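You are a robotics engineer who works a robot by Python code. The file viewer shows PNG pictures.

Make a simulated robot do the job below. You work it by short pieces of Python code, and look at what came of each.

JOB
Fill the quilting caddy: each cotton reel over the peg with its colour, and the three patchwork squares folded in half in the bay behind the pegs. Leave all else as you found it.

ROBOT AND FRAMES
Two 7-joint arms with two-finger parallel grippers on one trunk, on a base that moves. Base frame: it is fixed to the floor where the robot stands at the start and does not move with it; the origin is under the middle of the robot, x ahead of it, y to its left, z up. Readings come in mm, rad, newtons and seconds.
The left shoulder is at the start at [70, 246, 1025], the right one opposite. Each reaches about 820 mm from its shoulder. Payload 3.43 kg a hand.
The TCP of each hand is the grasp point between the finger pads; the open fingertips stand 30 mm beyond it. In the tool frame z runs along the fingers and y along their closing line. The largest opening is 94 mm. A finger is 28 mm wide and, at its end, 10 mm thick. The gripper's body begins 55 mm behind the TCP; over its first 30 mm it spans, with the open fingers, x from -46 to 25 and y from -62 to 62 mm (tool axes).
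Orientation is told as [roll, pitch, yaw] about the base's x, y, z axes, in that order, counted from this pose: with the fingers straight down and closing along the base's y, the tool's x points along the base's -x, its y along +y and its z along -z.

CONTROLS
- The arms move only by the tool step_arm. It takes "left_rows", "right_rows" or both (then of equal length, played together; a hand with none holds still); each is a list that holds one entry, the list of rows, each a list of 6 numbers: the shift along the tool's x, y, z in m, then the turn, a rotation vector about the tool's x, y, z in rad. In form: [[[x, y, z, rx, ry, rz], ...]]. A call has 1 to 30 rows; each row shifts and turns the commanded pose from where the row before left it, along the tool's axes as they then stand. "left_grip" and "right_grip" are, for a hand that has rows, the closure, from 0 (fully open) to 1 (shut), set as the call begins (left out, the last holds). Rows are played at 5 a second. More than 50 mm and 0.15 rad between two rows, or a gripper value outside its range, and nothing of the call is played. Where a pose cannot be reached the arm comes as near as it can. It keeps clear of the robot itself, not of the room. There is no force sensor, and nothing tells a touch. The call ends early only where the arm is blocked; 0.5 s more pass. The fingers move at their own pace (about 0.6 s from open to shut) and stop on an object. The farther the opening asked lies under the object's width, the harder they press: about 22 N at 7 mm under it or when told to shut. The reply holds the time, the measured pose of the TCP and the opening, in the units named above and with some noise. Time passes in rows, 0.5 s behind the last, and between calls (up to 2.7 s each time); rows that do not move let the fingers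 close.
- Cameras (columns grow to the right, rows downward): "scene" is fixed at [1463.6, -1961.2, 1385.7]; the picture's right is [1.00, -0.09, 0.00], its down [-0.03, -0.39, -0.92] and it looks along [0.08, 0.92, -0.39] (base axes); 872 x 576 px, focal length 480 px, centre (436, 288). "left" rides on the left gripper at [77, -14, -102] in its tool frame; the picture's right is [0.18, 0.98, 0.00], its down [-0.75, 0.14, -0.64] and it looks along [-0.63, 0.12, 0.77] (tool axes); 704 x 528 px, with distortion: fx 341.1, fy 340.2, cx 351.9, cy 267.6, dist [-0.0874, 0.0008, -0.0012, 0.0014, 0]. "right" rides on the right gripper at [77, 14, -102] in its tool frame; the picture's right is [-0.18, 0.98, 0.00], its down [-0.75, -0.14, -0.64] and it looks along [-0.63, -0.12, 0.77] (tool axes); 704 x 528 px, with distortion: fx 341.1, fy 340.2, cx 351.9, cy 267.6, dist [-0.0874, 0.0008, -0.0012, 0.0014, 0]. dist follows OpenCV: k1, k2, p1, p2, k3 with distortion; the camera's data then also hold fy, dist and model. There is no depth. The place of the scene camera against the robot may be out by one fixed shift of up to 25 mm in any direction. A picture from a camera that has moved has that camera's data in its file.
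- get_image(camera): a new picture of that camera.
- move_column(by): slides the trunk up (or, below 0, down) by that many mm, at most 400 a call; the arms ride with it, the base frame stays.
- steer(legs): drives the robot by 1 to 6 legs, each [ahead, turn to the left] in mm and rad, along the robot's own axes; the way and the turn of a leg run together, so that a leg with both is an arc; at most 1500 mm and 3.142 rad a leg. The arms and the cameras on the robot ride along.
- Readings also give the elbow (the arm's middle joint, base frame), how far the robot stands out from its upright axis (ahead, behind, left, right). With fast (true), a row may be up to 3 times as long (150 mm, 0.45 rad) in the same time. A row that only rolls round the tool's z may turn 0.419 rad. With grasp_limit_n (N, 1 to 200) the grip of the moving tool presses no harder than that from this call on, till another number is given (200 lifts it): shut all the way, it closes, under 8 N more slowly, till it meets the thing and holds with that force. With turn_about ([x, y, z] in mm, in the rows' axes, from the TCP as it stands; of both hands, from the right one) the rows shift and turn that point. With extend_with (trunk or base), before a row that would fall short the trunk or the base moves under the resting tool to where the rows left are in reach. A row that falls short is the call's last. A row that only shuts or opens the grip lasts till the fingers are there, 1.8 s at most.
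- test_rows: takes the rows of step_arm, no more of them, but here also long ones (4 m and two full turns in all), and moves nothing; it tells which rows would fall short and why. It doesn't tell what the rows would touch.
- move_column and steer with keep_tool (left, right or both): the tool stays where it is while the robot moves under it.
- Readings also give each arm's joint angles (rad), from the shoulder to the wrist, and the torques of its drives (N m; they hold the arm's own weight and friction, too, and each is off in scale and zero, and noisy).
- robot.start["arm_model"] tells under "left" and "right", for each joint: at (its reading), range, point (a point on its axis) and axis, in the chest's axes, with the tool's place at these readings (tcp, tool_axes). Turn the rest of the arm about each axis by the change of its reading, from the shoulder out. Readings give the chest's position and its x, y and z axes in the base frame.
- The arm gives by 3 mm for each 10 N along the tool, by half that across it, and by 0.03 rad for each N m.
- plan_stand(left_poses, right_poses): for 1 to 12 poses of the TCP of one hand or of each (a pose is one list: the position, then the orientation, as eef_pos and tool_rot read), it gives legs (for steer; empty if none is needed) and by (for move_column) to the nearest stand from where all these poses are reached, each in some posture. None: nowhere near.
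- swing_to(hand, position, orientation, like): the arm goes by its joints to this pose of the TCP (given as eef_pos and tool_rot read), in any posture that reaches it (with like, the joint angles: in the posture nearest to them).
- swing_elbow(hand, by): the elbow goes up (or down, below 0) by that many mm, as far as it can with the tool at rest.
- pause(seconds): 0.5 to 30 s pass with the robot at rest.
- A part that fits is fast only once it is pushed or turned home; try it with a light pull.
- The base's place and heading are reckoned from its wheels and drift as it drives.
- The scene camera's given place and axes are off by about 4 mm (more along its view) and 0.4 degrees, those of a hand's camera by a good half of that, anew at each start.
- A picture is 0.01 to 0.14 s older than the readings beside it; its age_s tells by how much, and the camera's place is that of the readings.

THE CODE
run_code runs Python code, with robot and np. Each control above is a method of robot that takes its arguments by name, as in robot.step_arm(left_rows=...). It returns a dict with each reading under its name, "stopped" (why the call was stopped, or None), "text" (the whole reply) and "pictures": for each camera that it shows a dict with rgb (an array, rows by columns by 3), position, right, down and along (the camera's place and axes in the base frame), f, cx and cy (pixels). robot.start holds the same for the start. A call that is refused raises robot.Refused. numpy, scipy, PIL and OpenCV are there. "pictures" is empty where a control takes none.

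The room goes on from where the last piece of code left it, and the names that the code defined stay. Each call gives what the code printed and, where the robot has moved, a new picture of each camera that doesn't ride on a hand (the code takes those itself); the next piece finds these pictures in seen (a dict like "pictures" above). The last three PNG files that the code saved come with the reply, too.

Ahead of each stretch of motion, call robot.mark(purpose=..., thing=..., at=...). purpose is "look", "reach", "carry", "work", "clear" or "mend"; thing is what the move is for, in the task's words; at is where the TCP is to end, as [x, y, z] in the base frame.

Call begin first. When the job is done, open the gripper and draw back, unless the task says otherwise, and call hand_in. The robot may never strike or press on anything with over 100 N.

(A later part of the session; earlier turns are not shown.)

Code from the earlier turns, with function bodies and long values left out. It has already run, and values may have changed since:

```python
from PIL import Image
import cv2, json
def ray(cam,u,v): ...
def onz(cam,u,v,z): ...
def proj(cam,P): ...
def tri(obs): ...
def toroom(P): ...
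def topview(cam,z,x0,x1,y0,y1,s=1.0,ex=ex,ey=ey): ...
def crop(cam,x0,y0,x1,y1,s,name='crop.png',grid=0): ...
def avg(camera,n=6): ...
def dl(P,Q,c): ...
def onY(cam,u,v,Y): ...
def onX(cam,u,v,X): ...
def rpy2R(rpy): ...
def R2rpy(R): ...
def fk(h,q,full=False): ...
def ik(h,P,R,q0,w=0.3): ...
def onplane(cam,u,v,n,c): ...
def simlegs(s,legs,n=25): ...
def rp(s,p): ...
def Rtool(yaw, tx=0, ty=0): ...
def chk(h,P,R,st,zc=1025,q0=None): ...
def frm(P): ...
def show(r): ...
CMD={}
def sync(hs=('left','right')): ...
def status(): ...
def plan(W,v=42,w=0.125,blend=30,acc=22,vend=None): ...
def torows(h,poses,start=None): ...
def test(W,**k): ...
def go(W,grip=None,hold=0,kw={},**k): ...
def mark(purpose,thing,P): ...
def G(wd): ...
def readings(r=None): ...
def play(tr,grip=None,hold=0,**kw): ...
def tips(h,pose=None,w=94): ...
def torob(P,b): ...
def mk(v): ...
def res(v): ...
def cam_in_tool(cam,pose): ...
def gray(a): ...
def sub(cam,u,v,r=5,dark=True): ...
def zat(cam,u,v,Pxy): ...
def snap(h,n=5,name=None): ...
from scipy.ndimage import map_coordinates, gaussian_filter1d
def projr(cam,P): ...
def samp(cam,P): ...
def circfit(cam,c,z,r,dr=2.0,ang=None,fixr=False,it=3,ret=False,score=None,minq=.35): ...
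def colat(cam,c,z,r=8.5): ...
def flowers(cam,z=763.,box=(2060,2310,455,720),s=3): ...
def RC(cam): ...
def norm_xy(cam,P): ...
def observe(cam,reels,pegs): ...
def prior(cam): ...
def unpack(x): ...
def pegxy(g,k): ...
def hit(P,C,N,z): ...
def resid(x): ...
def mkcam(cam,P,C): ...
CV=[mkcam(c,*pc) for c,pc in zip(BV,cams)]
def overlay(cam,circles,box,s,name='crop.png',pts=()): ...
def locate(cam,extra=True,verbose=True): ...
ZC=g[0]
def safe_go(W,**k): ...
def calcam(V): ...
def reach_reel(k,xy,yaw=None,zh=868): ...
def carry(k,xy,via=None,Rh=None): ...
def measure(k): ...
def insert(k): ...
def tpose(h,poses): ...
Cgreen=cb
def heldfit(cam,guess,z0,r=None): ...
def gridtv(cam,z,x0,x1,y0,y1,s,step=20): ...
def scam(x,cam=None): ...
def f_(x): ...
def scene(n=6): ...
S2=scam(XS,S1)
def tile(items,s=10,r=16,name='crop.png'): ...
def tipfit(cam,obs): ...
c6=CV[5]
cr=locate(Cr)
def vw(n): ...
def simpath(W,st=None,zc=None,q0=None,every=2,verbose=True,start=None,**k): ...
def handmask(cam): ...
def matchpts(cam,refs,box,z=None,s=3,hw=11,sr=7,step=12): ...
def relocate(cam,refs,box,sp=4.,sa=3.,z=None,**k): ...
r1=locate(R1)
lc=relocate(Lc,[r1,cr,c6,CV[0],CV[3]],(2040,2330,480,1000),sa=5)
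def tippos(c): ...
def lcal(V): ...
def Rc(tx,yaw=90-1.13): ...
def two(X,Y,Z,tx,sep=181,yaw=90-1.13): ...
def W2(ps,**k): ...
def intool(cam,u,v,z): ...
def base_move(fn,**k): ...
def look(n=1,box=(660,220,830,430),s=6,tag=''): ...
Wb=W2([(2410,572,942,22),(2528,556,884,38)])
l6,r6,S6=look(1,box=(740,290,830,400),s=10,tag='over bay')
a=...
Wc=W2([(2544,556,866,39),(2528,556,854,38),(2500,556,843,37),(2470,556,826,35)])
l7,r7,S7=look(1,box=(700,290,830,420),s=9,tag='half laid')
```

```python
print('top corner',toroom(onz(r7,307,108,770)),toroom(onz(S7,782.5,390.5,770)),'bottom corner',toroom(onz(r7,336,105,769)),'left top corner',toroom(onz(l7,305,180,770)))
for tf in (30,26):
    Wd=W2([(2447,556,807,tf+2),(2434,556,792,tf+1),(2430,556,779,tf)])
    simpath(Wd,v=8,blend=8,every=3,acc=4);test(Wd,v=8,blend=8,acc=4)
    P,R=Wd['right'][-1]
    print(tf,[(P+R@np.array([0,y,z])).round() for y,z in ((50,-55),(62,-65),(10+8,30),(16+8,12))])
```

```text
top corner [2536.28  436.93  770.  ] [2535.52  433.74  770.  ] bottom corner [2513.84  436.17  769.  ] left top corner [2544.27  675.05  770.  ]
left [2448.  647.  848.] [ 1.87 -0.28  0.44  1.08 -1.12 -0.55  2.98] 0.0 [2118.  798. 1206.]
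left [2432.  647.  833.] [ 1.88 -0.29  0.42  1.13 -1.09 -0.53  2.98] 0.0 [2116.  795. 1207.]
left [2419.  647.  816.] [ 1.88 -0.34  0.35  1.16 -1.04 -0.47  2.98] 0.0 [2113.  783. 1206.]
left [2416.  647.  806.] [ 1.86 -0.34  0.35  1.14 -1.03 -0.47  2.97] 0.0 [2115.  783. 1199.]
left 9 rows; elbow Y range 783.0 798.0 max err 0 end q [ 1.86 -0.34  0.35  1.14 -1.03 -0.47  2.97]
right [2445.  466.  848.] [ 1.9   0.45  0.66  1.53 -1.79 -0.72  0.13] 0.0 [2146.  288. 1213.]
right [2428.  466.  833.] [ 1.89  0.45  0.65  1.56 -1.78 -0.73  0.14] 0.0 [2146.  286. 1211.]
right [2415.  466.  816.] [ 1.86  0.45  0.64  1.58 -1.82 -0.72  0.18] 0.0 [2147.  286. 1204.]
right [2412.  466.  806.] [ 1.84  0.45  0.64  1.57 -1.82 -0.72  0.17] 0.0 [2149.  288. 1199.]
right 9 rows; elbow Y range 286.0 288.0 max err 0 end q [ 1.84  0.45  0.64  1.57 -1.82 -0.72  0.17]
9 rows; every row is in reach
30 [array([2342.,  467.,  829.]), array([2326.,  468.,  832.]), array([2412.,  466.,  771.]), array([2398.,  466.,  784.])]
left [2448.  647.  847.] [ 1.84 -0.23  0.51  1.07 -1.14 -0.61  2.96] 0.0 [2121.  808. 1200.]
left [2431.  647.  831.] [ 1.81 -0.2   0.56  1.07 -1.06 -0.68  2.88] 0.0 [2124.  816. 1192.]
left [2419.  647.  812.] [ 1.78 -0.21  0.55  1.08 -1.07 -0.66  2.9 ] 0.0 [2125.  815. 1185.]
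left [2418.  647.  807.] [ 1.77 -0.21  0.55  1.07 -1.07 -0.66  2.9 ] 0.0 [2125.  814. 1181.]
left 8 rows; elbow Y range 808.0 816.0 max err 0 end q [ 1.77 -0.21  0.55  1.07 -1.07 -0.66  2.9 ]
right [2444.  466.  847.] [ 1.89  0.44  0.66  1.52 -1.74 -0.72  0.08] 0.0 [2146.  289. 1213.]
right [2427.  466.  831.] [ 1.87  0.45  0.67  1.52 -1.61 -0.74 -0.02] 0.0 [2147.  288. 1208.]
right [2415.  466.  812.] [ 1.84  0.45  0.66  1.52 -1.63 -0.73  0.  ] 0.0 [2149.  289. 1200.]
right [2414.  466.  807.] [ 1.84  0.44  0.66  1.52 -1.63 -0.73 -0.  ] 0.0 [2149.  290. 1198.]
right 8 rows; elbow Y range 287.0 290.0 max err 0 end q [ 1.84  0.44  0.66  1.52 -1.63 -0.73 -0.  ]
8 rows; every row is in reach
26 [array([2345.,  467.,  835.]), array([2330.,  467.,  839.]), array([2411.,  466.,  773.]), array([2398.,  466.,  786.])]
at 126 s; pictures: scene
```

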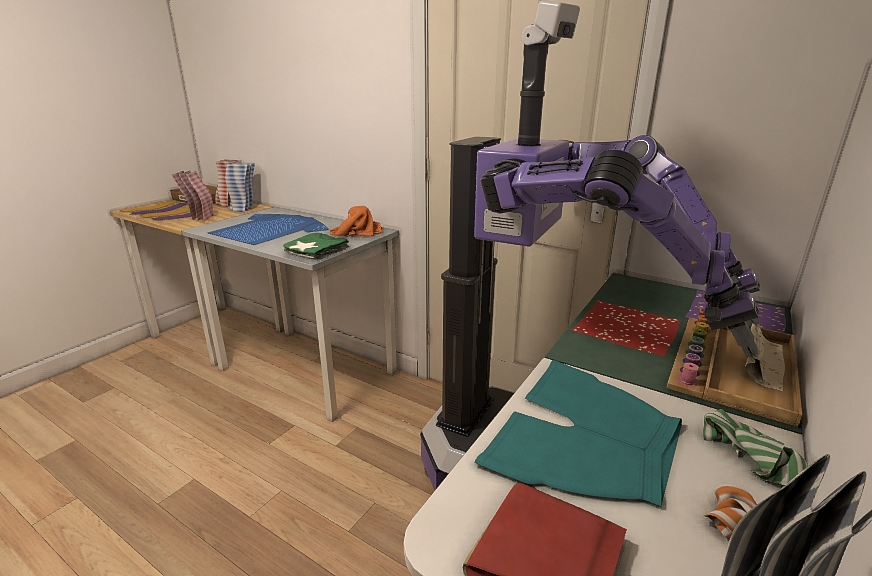

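```python
Wd=W2([(2449,556,808,32),(2438,556,794,31),(2437,556,781,30)])
safe_go(Wd,v=8,blend=8,acc=4);status()
l8,r8,S8=look(1,box=(700,290,830,420),s=9,tag='laid')
print('top corner',toroom(onz(S8,782.5,390.5,770)),tippos(r8),tippos(l8))
a=np.hstack([l8['rgb'][0:300,160:460],r8['rgb'][0:300,160:460]]);Image.fromarray(cv2.resize(np.clip(a*1.4,0,255).astype(np.uint8),None,fx=3,fy=3,interpolation=cv2.INTER_CUBIC)).save('c2.png')
```

```text
left: P [2423.7  647.2  808.2] rpy [-29.97   0.23  88.95] w 2.1 elbow [2121.  805. 1186.] q [ 1.8  -0.26  0.46  1.09 -1.14 -0.57  3.  ] | err [ 0.76  0.4  -0.25] rot [-0.23  0.04  0.08]
right: P [2417.55  465.51  809.4 ] rpy [-29.97   0.34  89.12] w 1.8 elbow [2145.  290. 1200.] q [ 1.83  0.45  0.65  1.54 -1.79 -0.71  0.12] | err [-1.82 -0.32  0.95] rot [-0.34  0.04  0.25]
base [1788.93  618.49] 4.1 zc 1149.8
top corner [2535.52  433.74  770.  ] [2433.21  464.88  781.93] [2439.5   645.97  780.36]
at 129 s; pictures: scene, lr.png, crop.png, c2.png
```

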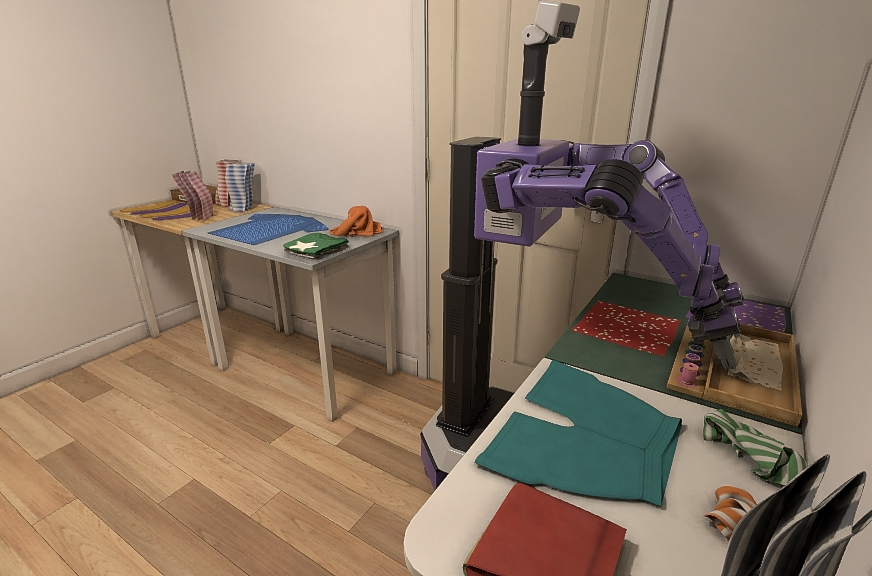

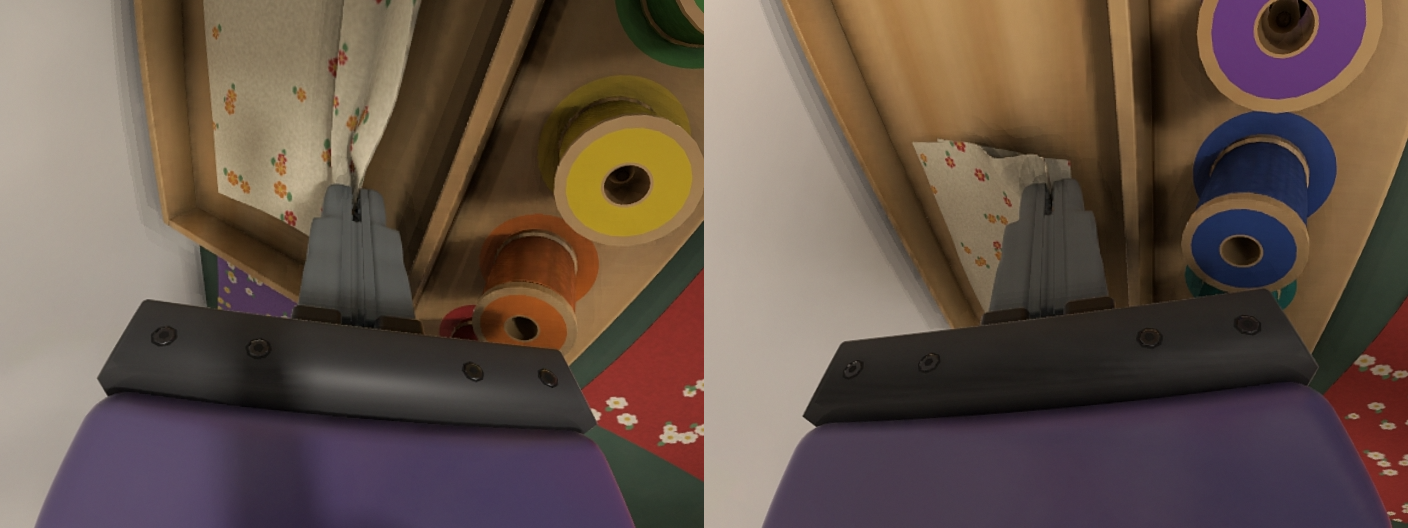

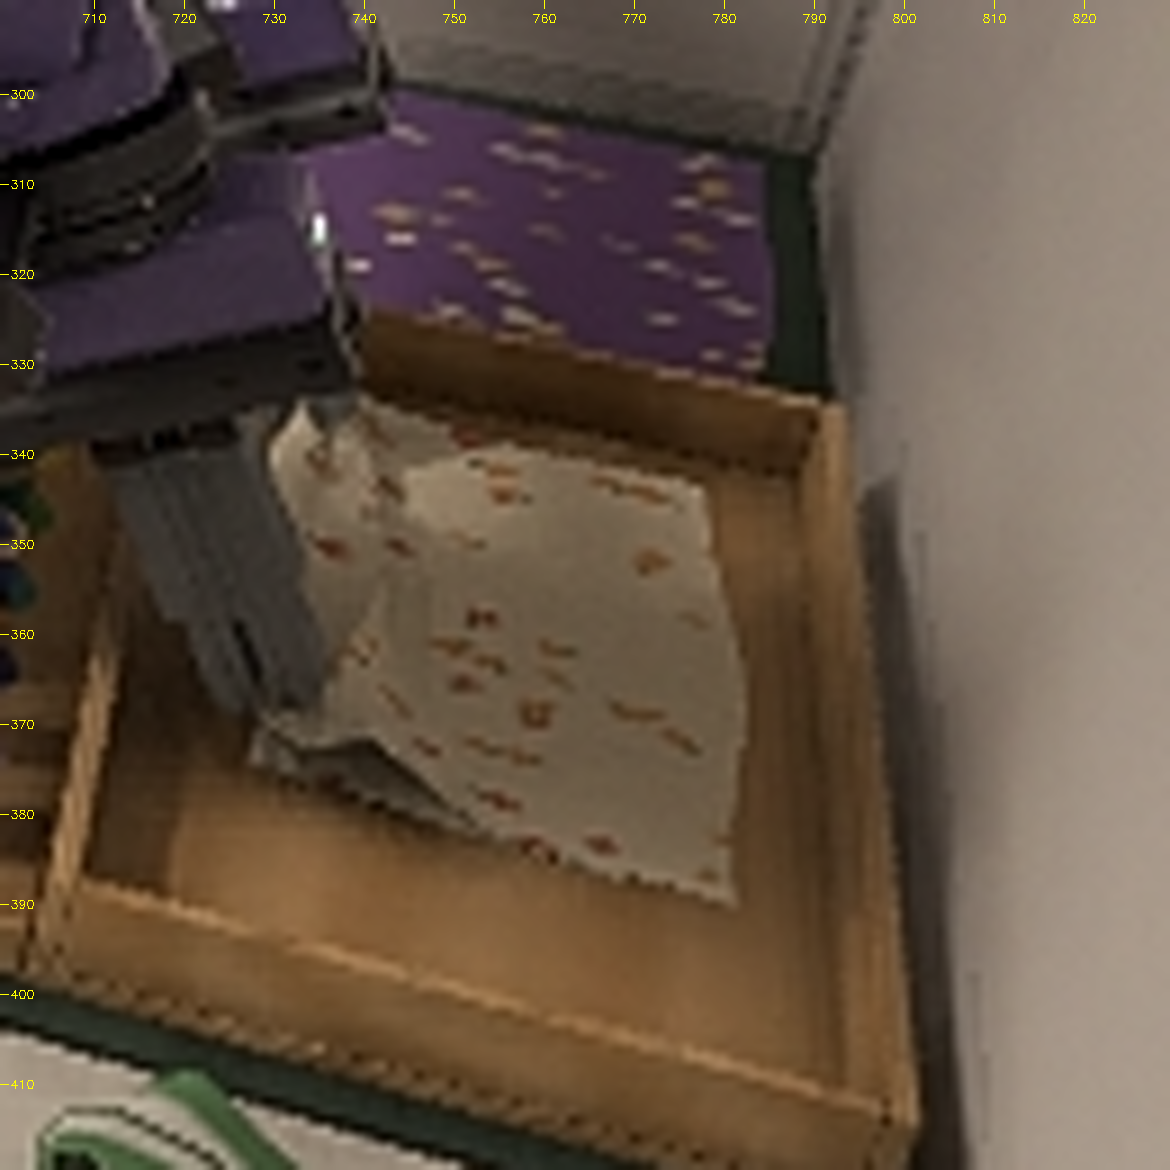

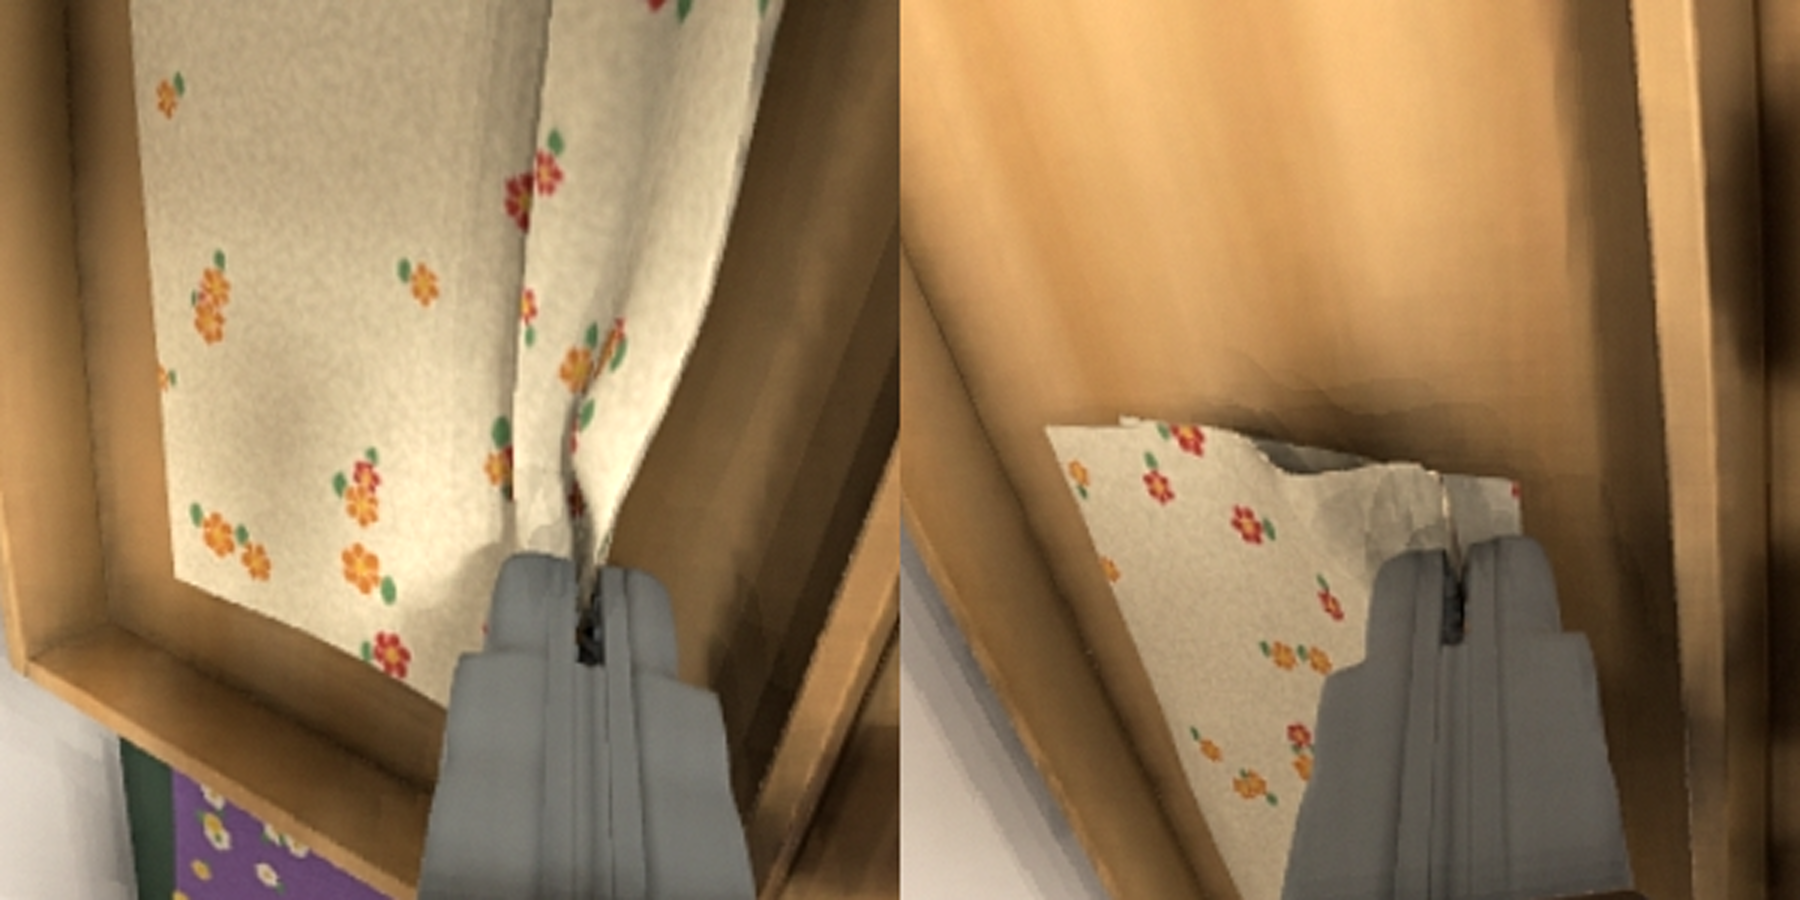

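```python
mark('clear','cream patchwork square',two(2402,556,850,24)[1][0])
play({'left':[CMD['left']],'right':[CMD['right']]},grip={'left':G(14),'right':G(14)});status()
l9,r9,S9=look(1,box=(700,290,830,420),s=9,tag='opened')
a=np.hstack([l9['rgb'][0:300,160:460],r9['rgb'][0:300,160:460]]);Image.fromarray(cv2.resize(np.clip(a*1.4,0,255).astype(np.uint8),None,fx=3,fy=3,interpolation=cv2.INTER_CUBIC)).save('c2.png')
We=W2([(2422,556,807,29),(2400,556,852,22)])
safe_go(We,v=[12,22],blend=10,acc=8);status()
l10,r10,S10=look(1,box=(700,290,830,420),s=9,tag='withdrawn')
```

```text
left: P [2421.72  646.83  807.4 ] rpy [-29.97   0.11  88.95] w 14.1 elbow [2121.  805. 1186.] q [ 1.8  -0.26  0.46  1.09 -1.14 -0.57  3.  ] | err [-1.22  0.04 -1.05] rot [-0.11  0.04  0.08]
right: P [2417.95  465.31  809.1 ] rpy [-29.97   0.34  89.12] w 13.7 elbow [2145.  290. 1200.] q [ 1.83  0.45  0.65  1.54 -1.78 -0.71  0.12] | err [-1.42 -0.52  0.65] rot [-0.34  0.04  0.25]
base [1788.93  618.49] 4.1 zc 1149.7
left: P [2390.3   646.76  879.9 ] rpy [-21.94   0.    88.95] w 14.1 elbow [2111.  832. 1244.] q [ 2.   -0.14  0.63  1.28 -0.91 -0.78  2.87] | err [ 0.39  0.05 -1.49] rot [0.   0.06 0.08]
right: P [2385.55  464.38  883.2 ] rpy [-22.06  -0.11  89.3 ] w 13.7 elbow [2124.  265. 1246.] q [ 2.05  0.54  0.68  1.7  -1.39 -0.88 -0.11] | err [-0.79 -1.37  1.81] rot [ 0.11 -0.06  0.43]
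base [1788.93  618.49] 4.1 zc 1149.6
at 131 s; pictures: scene, c2.png, lr.png, crop.png
```

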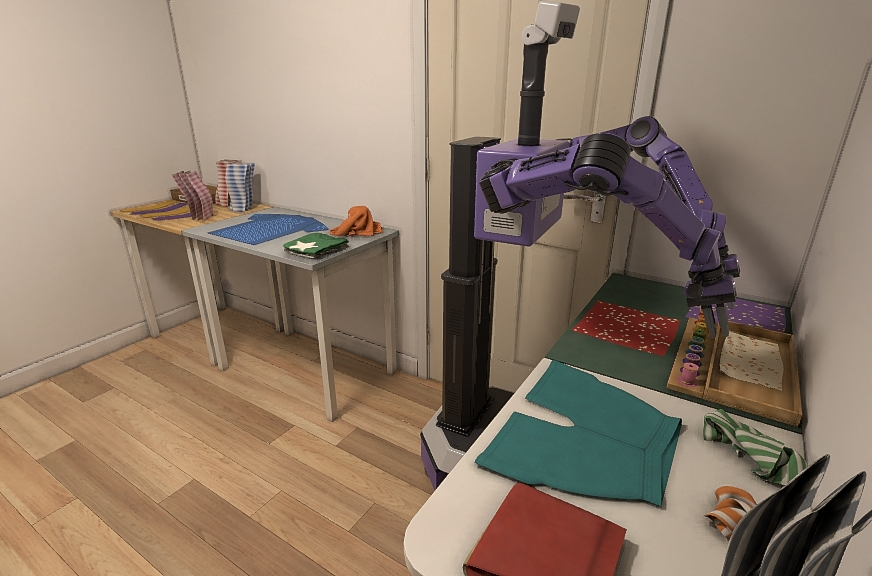

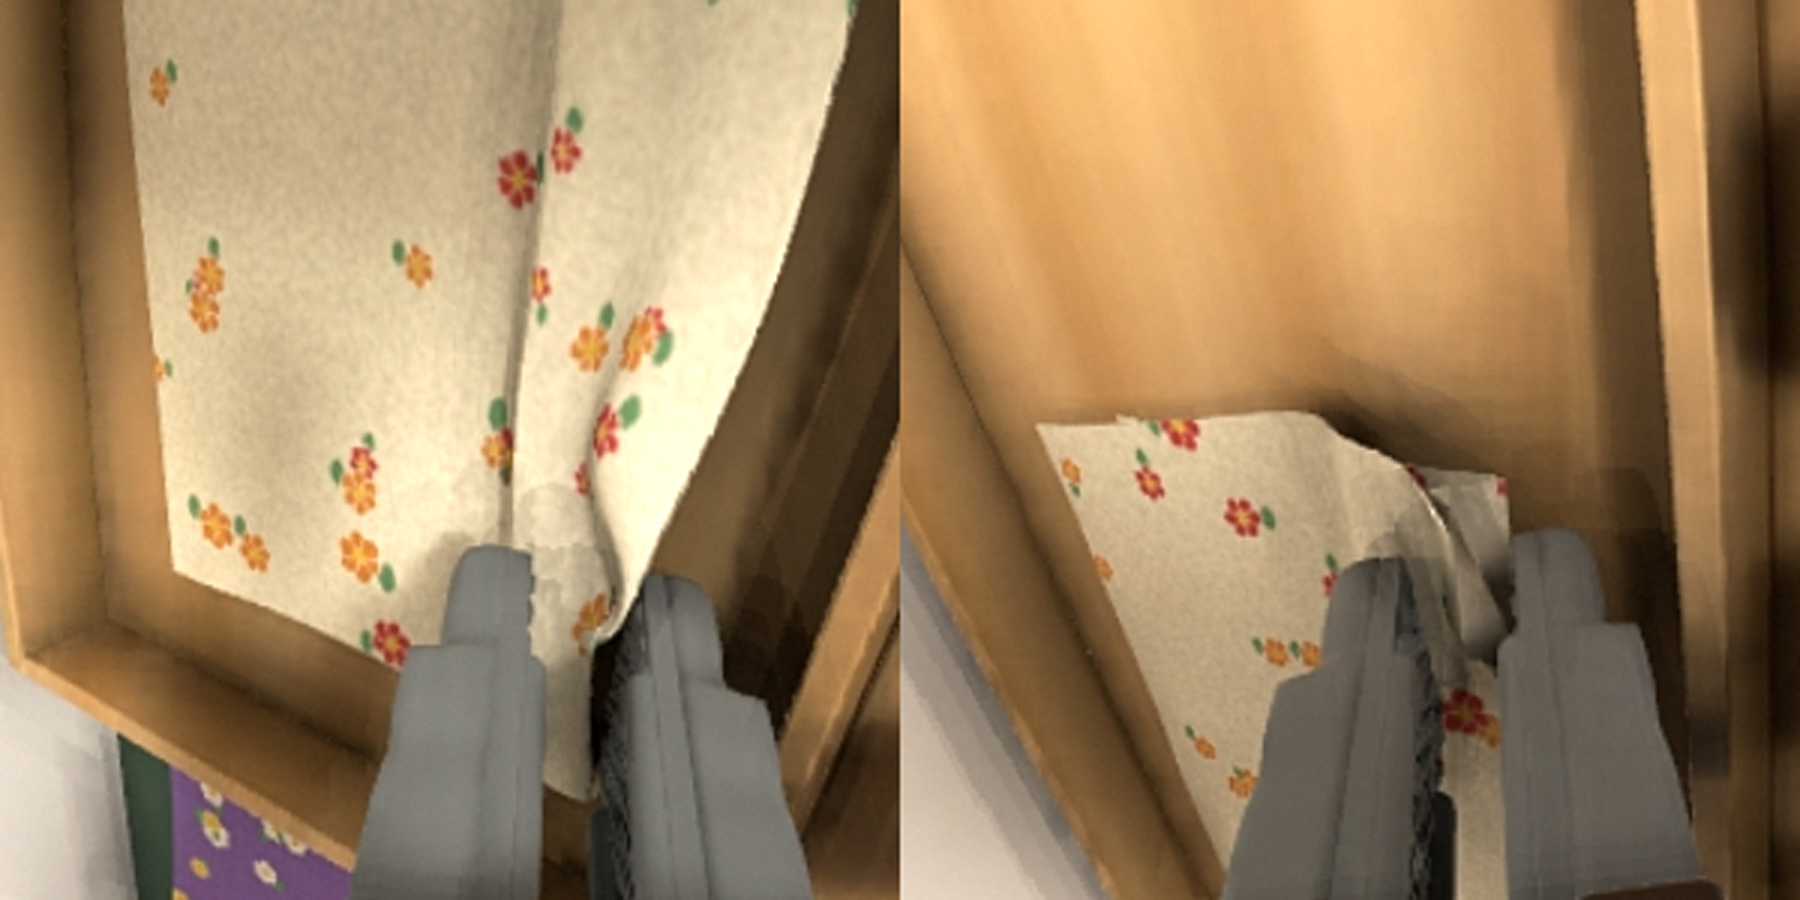

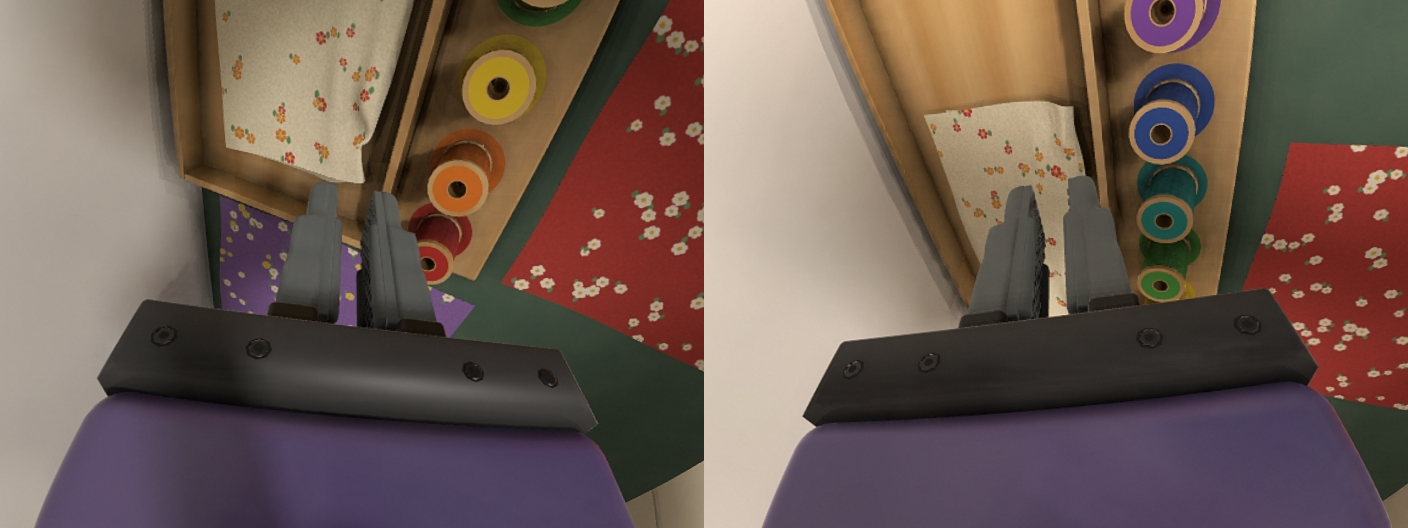

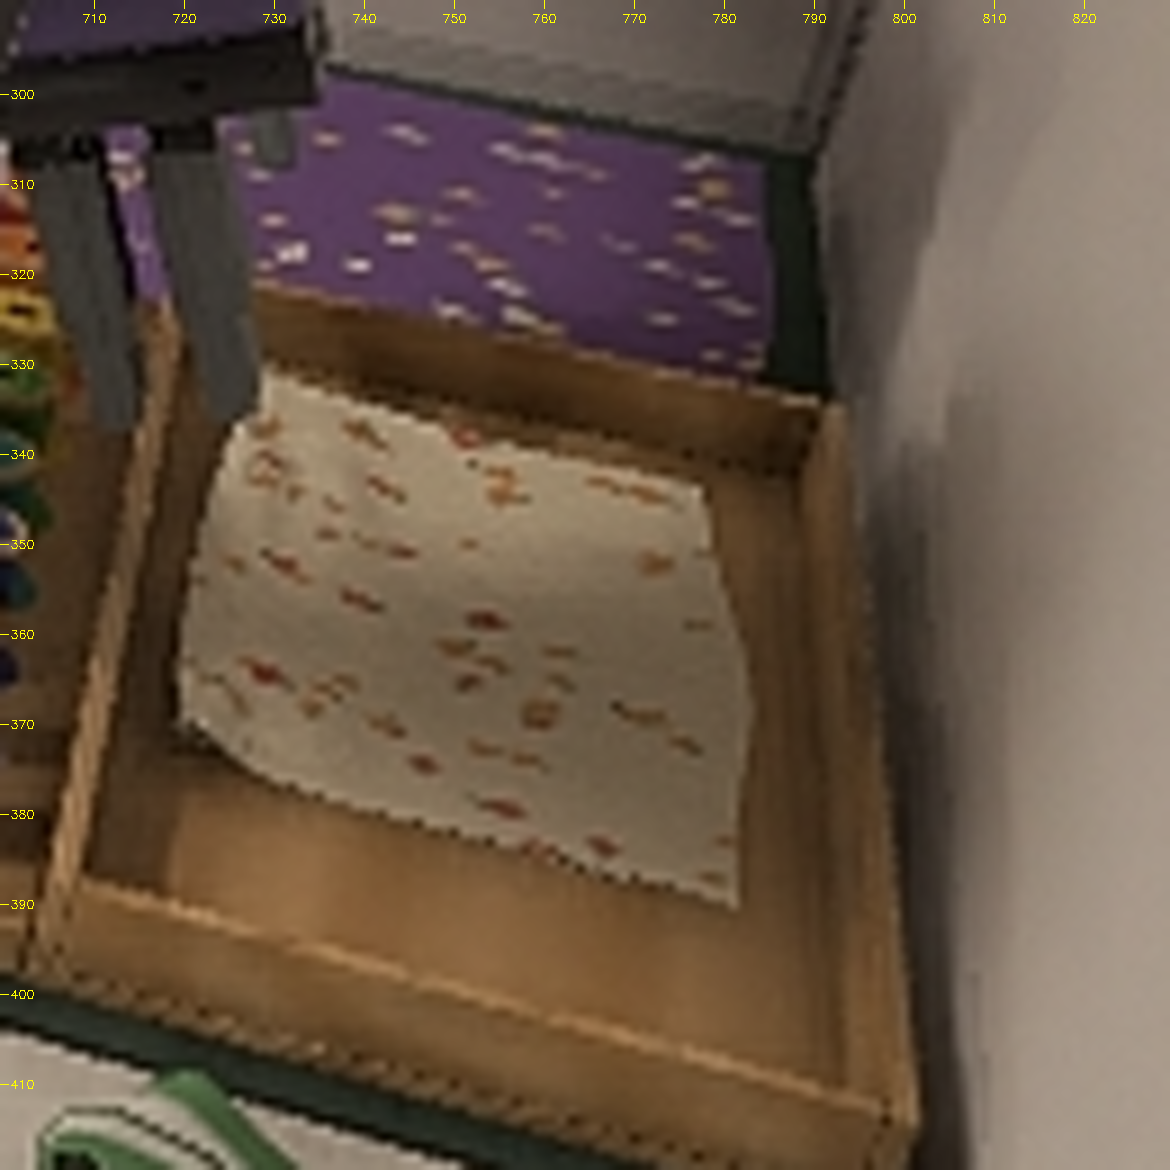

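```python
l10,r10,S10=look(5,box=(700,290,830,420),s=9,tag='withdrawn')
A=gridtv(l10,771,2380,2580,520,720,4);B=gridtv(r10,771,2380,2580,400,600,4)
Image.fromarray(np.clip(np.hstack([A,B])*1.3,0,255).astype(np.uint8)).save('tv.png')
a=np.hstack([l10['rgb'][60:220,200:420],r10['rgb'][60:220,200:420]]);Image.fromarray(cv2.resize(np.clip(a*1.4,0,255).astype(np.uint8),None,fx=4,fy=4,interpolation=cv2.INTER_CUBIC)).save('c2.png')
Image.fromarray(gridtv(S10,771,2380,2580,320,720,3)).save('crop.png')
```

```text
at 131 s; pictures: tv.png, c2.png, crop.png
```

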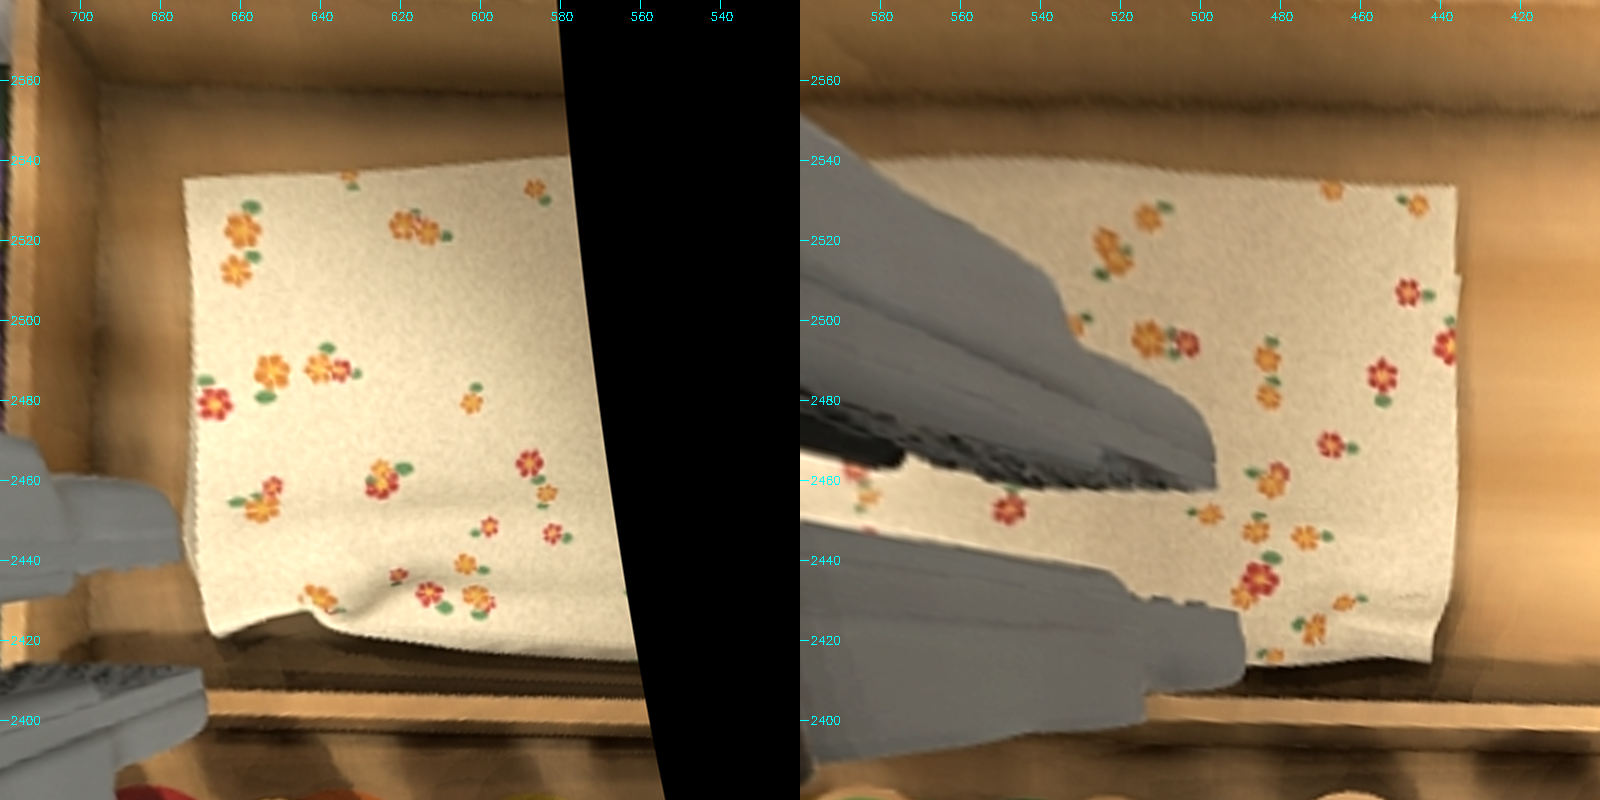

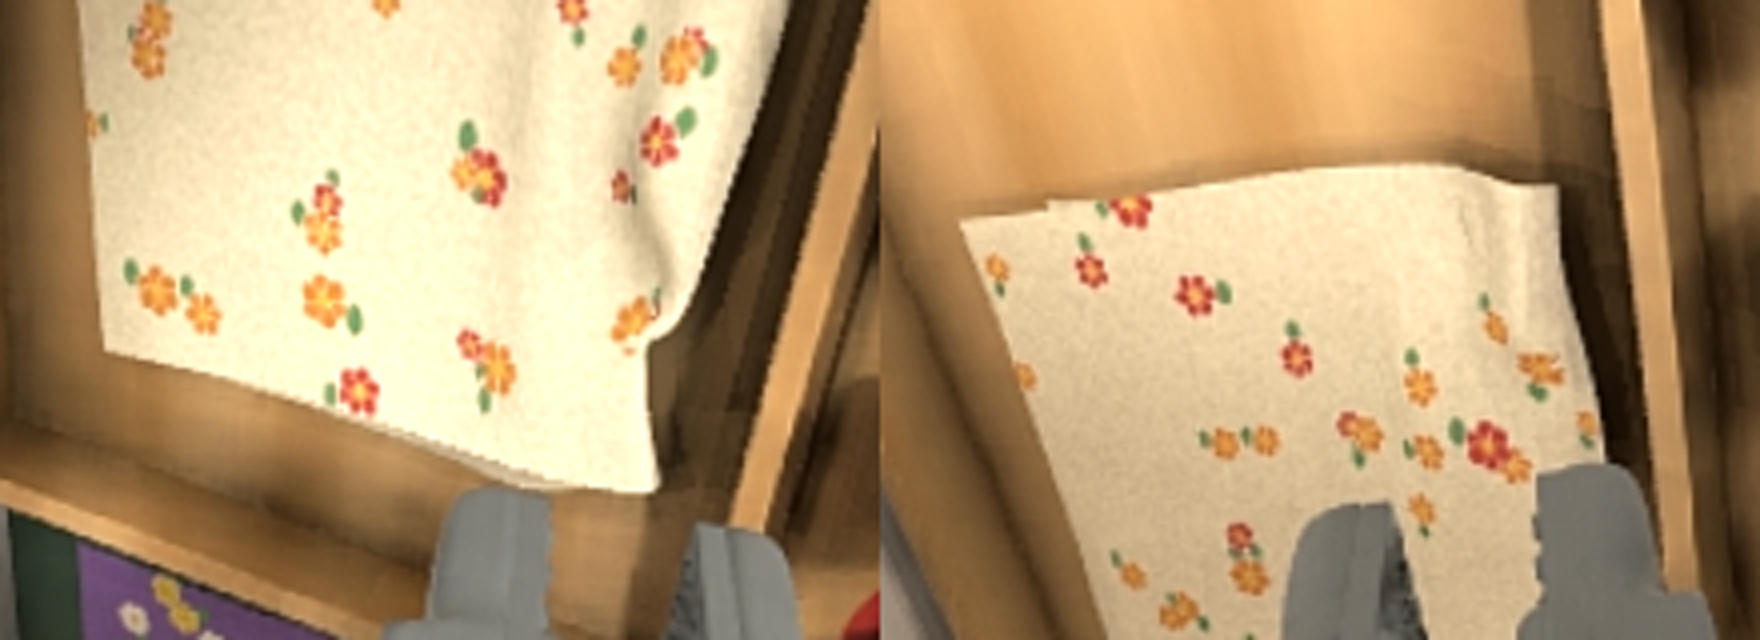

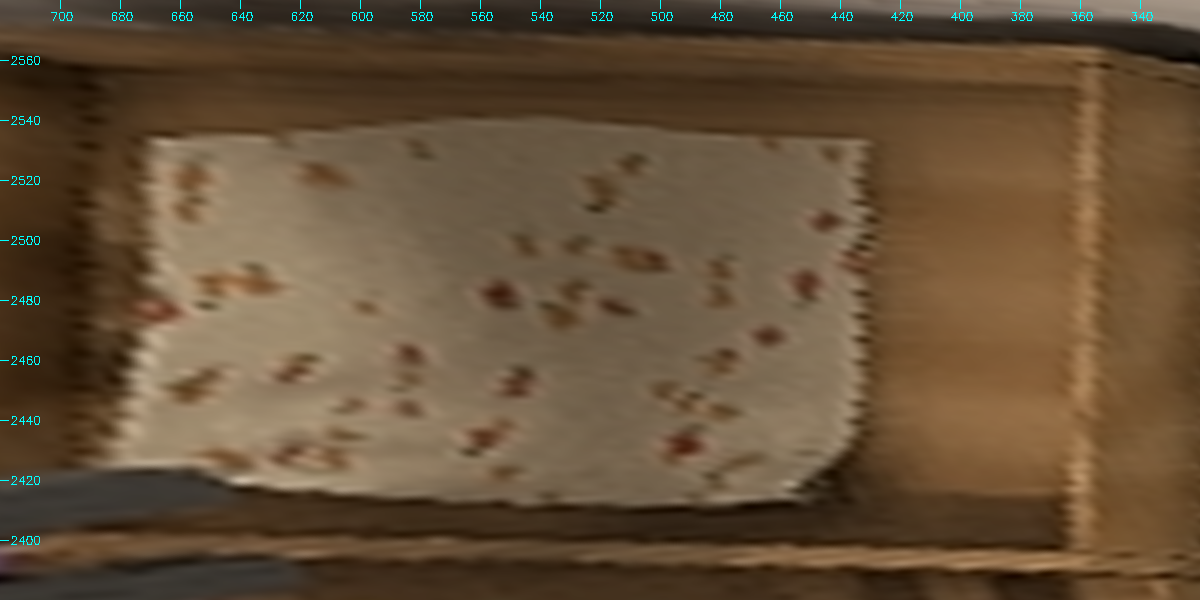

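```python
def edgeX(cam,X0,Y,kind,z=None,dx=9):
    xs=np.arange(X0-dx,X0+dx,.1);out=[]
    for y in np.arange(Y-4,Y+4.1,2):
        I=samp(cam,np.c_[xs,np.full(len(xs),y),np.full(len(xs),z or ZC)])
        sc=(I[:,0]-I[:,1]*.9)/(I.sum(1)+1) if kind!='purple' else (I[:,2]-I[:,1]*.8)/(I.sum(1)+1)
        gq=np.abs(gaussian_filter1d(sc,4,order=1,mode='nearest'))
        if np.isfinite(gq).all(): out.append(xs[gq.argmax()])
    return np.round(np.median(out),1) if out else None
cgr=relocate(Cgreen,[CV[0],lc,CV[3]],(2040,2320,470,720),sp=2) if False else Cgreen
cbl=calcam(vw('at blue'))
for Y in (700,690,650,600,560,520,510,500):
    print(Y,'near',[edgeX(c,2061,Y,'red') for c in (lc,r1,cbl,S2)],'far',[edgeX(c,2299,Y,'red') for c in (CV[0],c6,cr,S2)])
status();
```

```text
700 near [np.float64(2065.2), None, None, np.float64(2063.1)] far [np.float64(2304.3), np.float64(2297.5), np.float64(2304.0), np.float64(2304.3)]
690 near [np.float64(2065.4), None, None, np.float64(2063.7)] far [np.float64(2291.3), np.float64(2291.5), np.float64(2303.5), np.float64(2292.1)]
650 near [np.float64(2064.0), None, None, np.float64(2061.6)] far [np.float64(2302.9), np.float64(2303.0), np.float64(2302.8), np.float64(2304.6)]
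600 near [np.float64(2060.7), np.float64(2061.2), None, np.float64(2059.2)] far [np.float64(2303.8), np.float64(2303.5), None, np.float64(2305.2)]
560 near [np.float64(2059.4), None, np.float64(2059.3), np.float64(2057.8)] far [np.float64(2300.5), np.float64(2300.1), None, np.float64(2300.8)]
520 near [None, None, np.float64(2055.9), np.float64(2053.2)] far [np.float64(2294.8), np.float64(2294.9), None, np.float64(2296.2)]
510 near [None, None, np.float64(2054.6), np.float64(2061.4)] far [np.float64(2294.6), np.float64(2294.0), None, np.float64(2295.1)]
500 near [None, None, np.float64(2053.3), np.float64(2058.9)] far [np.float64(2294.0), np.float64(2293.5), None, np.float64(2294.4)]
left: P [2390.3   646.76  879.9 ] rpy [-21.94   0.    88.95] w 14.1 elbow [2111.  832. 1244.] q [ 2.   -0.14  0.63  1.28 -0.91 -0.78  2.87] | err [ 0.39  0.05 -1.49] rot [0.   0.06 0.08]
right: P [2385.55  464.38  883.2 ] rpy [-22.06  -0.11  89.3 ] w 13.7 elbow [2124.  265. 1246.] q [ 2.05  0.54  0.68  1.7  -1.39 -0.88 -0.11] | err [-0.79 -1.37  1.81] rot [ 0.11 -0.06  0.43]
base [1788.93  618.49] 4.1 zc 1149.6
at 131 s; pictures: none, as the robot has not moved
```

```python
YR=90-np.degrees(np.arctan(10/181))
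def W3(ps):
    t=[two(*p[:4],sep=p[5] if len(p)>5 else 181,yaw=p[4]) for p in ps];return {'left':[a for a,b in t],'right':[b for a,b in t]}
Wr=W3([(2300,578,852,9,88),(2179.7,598.5,812,0,YR),(2179.7,598.5,766,0,YR),(2179.7,598.5,757.8,0,YR)])
kw=dict(v=[34,34,16,5],blend=[50,22,0],acc=12)
qq=simpath(Wr,every=2,**kw);test(Wr,**kw)
```

```text
left [2380.  649.  882.] [ 2.02 -0.12  0.64  1.33 -0.9  -0.78  2.86] 0.0 [2111.  837. 1253.]
left [2331.  661.  882.] [ 2.09 -0.04  0.67  1.5  -0.83 -0.83  2.86] 0.0 [2105.  857. 1271.]
left [2272.  673.  874.] [ 2.14  0.02  0.68  1.68 -0.8  -0.84  2.88] 0.0 [2098.  874. 1286.]
left [2216.  683.  855.] [ 2.17  0.03  0.65  1.85 -0.82 -0.77  2.92] 0.0 [2094.  879. 1293.]
left [2188.  688.  836.] [ 2.15  0.02  0.63  1.91 -0.86 -0.72  2.95] 0.0 [2096.  877. 1289.]
left [2185.  689.  809.] [ 2.09 -0.02  0.59  1.88 -0.91 -0.66  2.96] 0.0 [2105.  865. 1273.]
left [2185.  689.  794.] [ 2.06 -0.04  0.57  1.86 -0.94 -0.63  2.97] 0.0 [2109.  859. 1263.]
left [2185.  689.  790.] [ 2.05 -0.05  0.57  1.85 -0.95 -0.62  2.97] 0.0 [2110.  858. 1260.]
left 14 rows; elbow Y range 837.0 879.0 max err 0 end q [ 2.05 -0.05  0.57  1.85 -0.95 -0.62  2.97]
right [2376.  468.  882.] [ 2.05  0.54  0.68  1.73 -1.37 -0.9  -0.09] 0.0 [2124.  263. 1249.]
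right [2326.  480.  882.] [ 2.1   0.55  0.68  1.84 -1.24 -0.97 -0.06] 0.0 [2118.  259. 1259.]
right [2265.  492.  874.] [ 2.13  0.55  0.68  1.98 -1.17 -1.    0.01] 0.0 [2115.  258. 1265.]
right [2207.  503.  855.] [ 2.12  0.53  0.66  2.11 -1.2  -0.97  0.13] 0.0 [2118.  263. 1266.]
right [2178.  508.  836.] [ 2.09  0.5   0.64  2.15 -1.24 -0.93  0.2 ] 0.0 [2124.  271. 1258.]
right [2175.  508.  809.] [ 2.01  0.47  0.62  2.12 -1.33 -0.88  0.24] 0.0 [2134.  280. 1242.]
right [2175.  508.  794.] [ 1.97  0.45  0.62  2.09 -1.38 -0.86  0.25] 0.0 [2139.  285. 1232.]
right [2175.  508.  790.] [ 1.96  0.45  0.61  2.09 -1.39 -0.85  0.26] 0.0 [2141.  286. 1229.]
right 14 rows; elbow Y range 258.0 286.0 max err 0 end q [ 1.96  0.45  0.61  2.09 -1.39 -0.85  0.26]
14 rows; every row is in reach
at 131 s; pictures: scene
```

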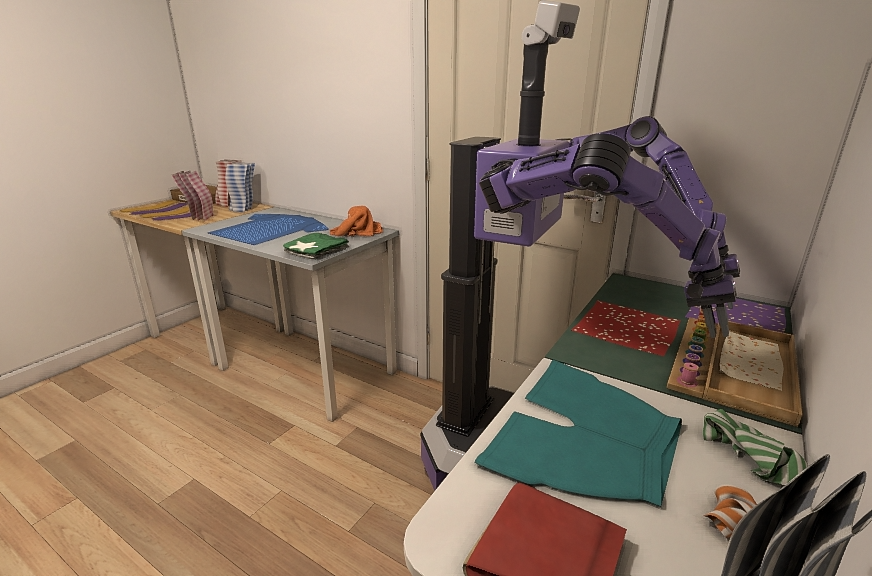

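```python
mark('reach','red patchwork square',Wr['right'][-1][0])
safe_go(Wr,grip={'left':G(37),'right':G(37)},**kw);status()
l11,r11,S11=look(3,box=(540,220,720,400),s=6,tag='touch red')
refs=[CV[0],c6,lc,r1,cr,CV[3]]
l11=relocate(l11,refs,(2040,2330,560,735),sp=2.5);r11=relocate(r11,refs+[cbl],(2040,2330,470,640),sp=2.5)
print('tips',tippos(l11),tippos(r11))
```

```text
left: P [2184.85  689.48  791.5 ] rpy [-0.11  0.11 87.  ] w 36.7 elbow [2095.  817. 1274.] q [ 2.14 -0.21  0.47  1.85 -0.67 -0.48  2.74] | err [0.16 0.62 2.  ] rot [-0.12 -0.11  0.17]
right: P [2173.    506.37  792.4 ] rpy [-0.11  0.11 87.06] w 36.7 elbow [2140.  288. 1231.] q [ 1.97  0.45  0.61  2.09 -1.39 -0.85  0.25] | err [-1.7  -1.77  2.9 ] rot [-0.12 -0.11  0.22]
base [1788.93  618.49] 4.1 zc 1150.6
relocate 91 pts; d [-1.34 -0.84 -0.05  1.02 -1.29 -0.34] rms 0.18
relocate 6 pts; d [-0.79  0.56  0.07  0.05  0.13  0.06] rms 0.11
tips [2183.45  688.48  759.45] [2172.06  506.5   759.68]
at 134 s; pictures: scene, lr.png, crop.png
```

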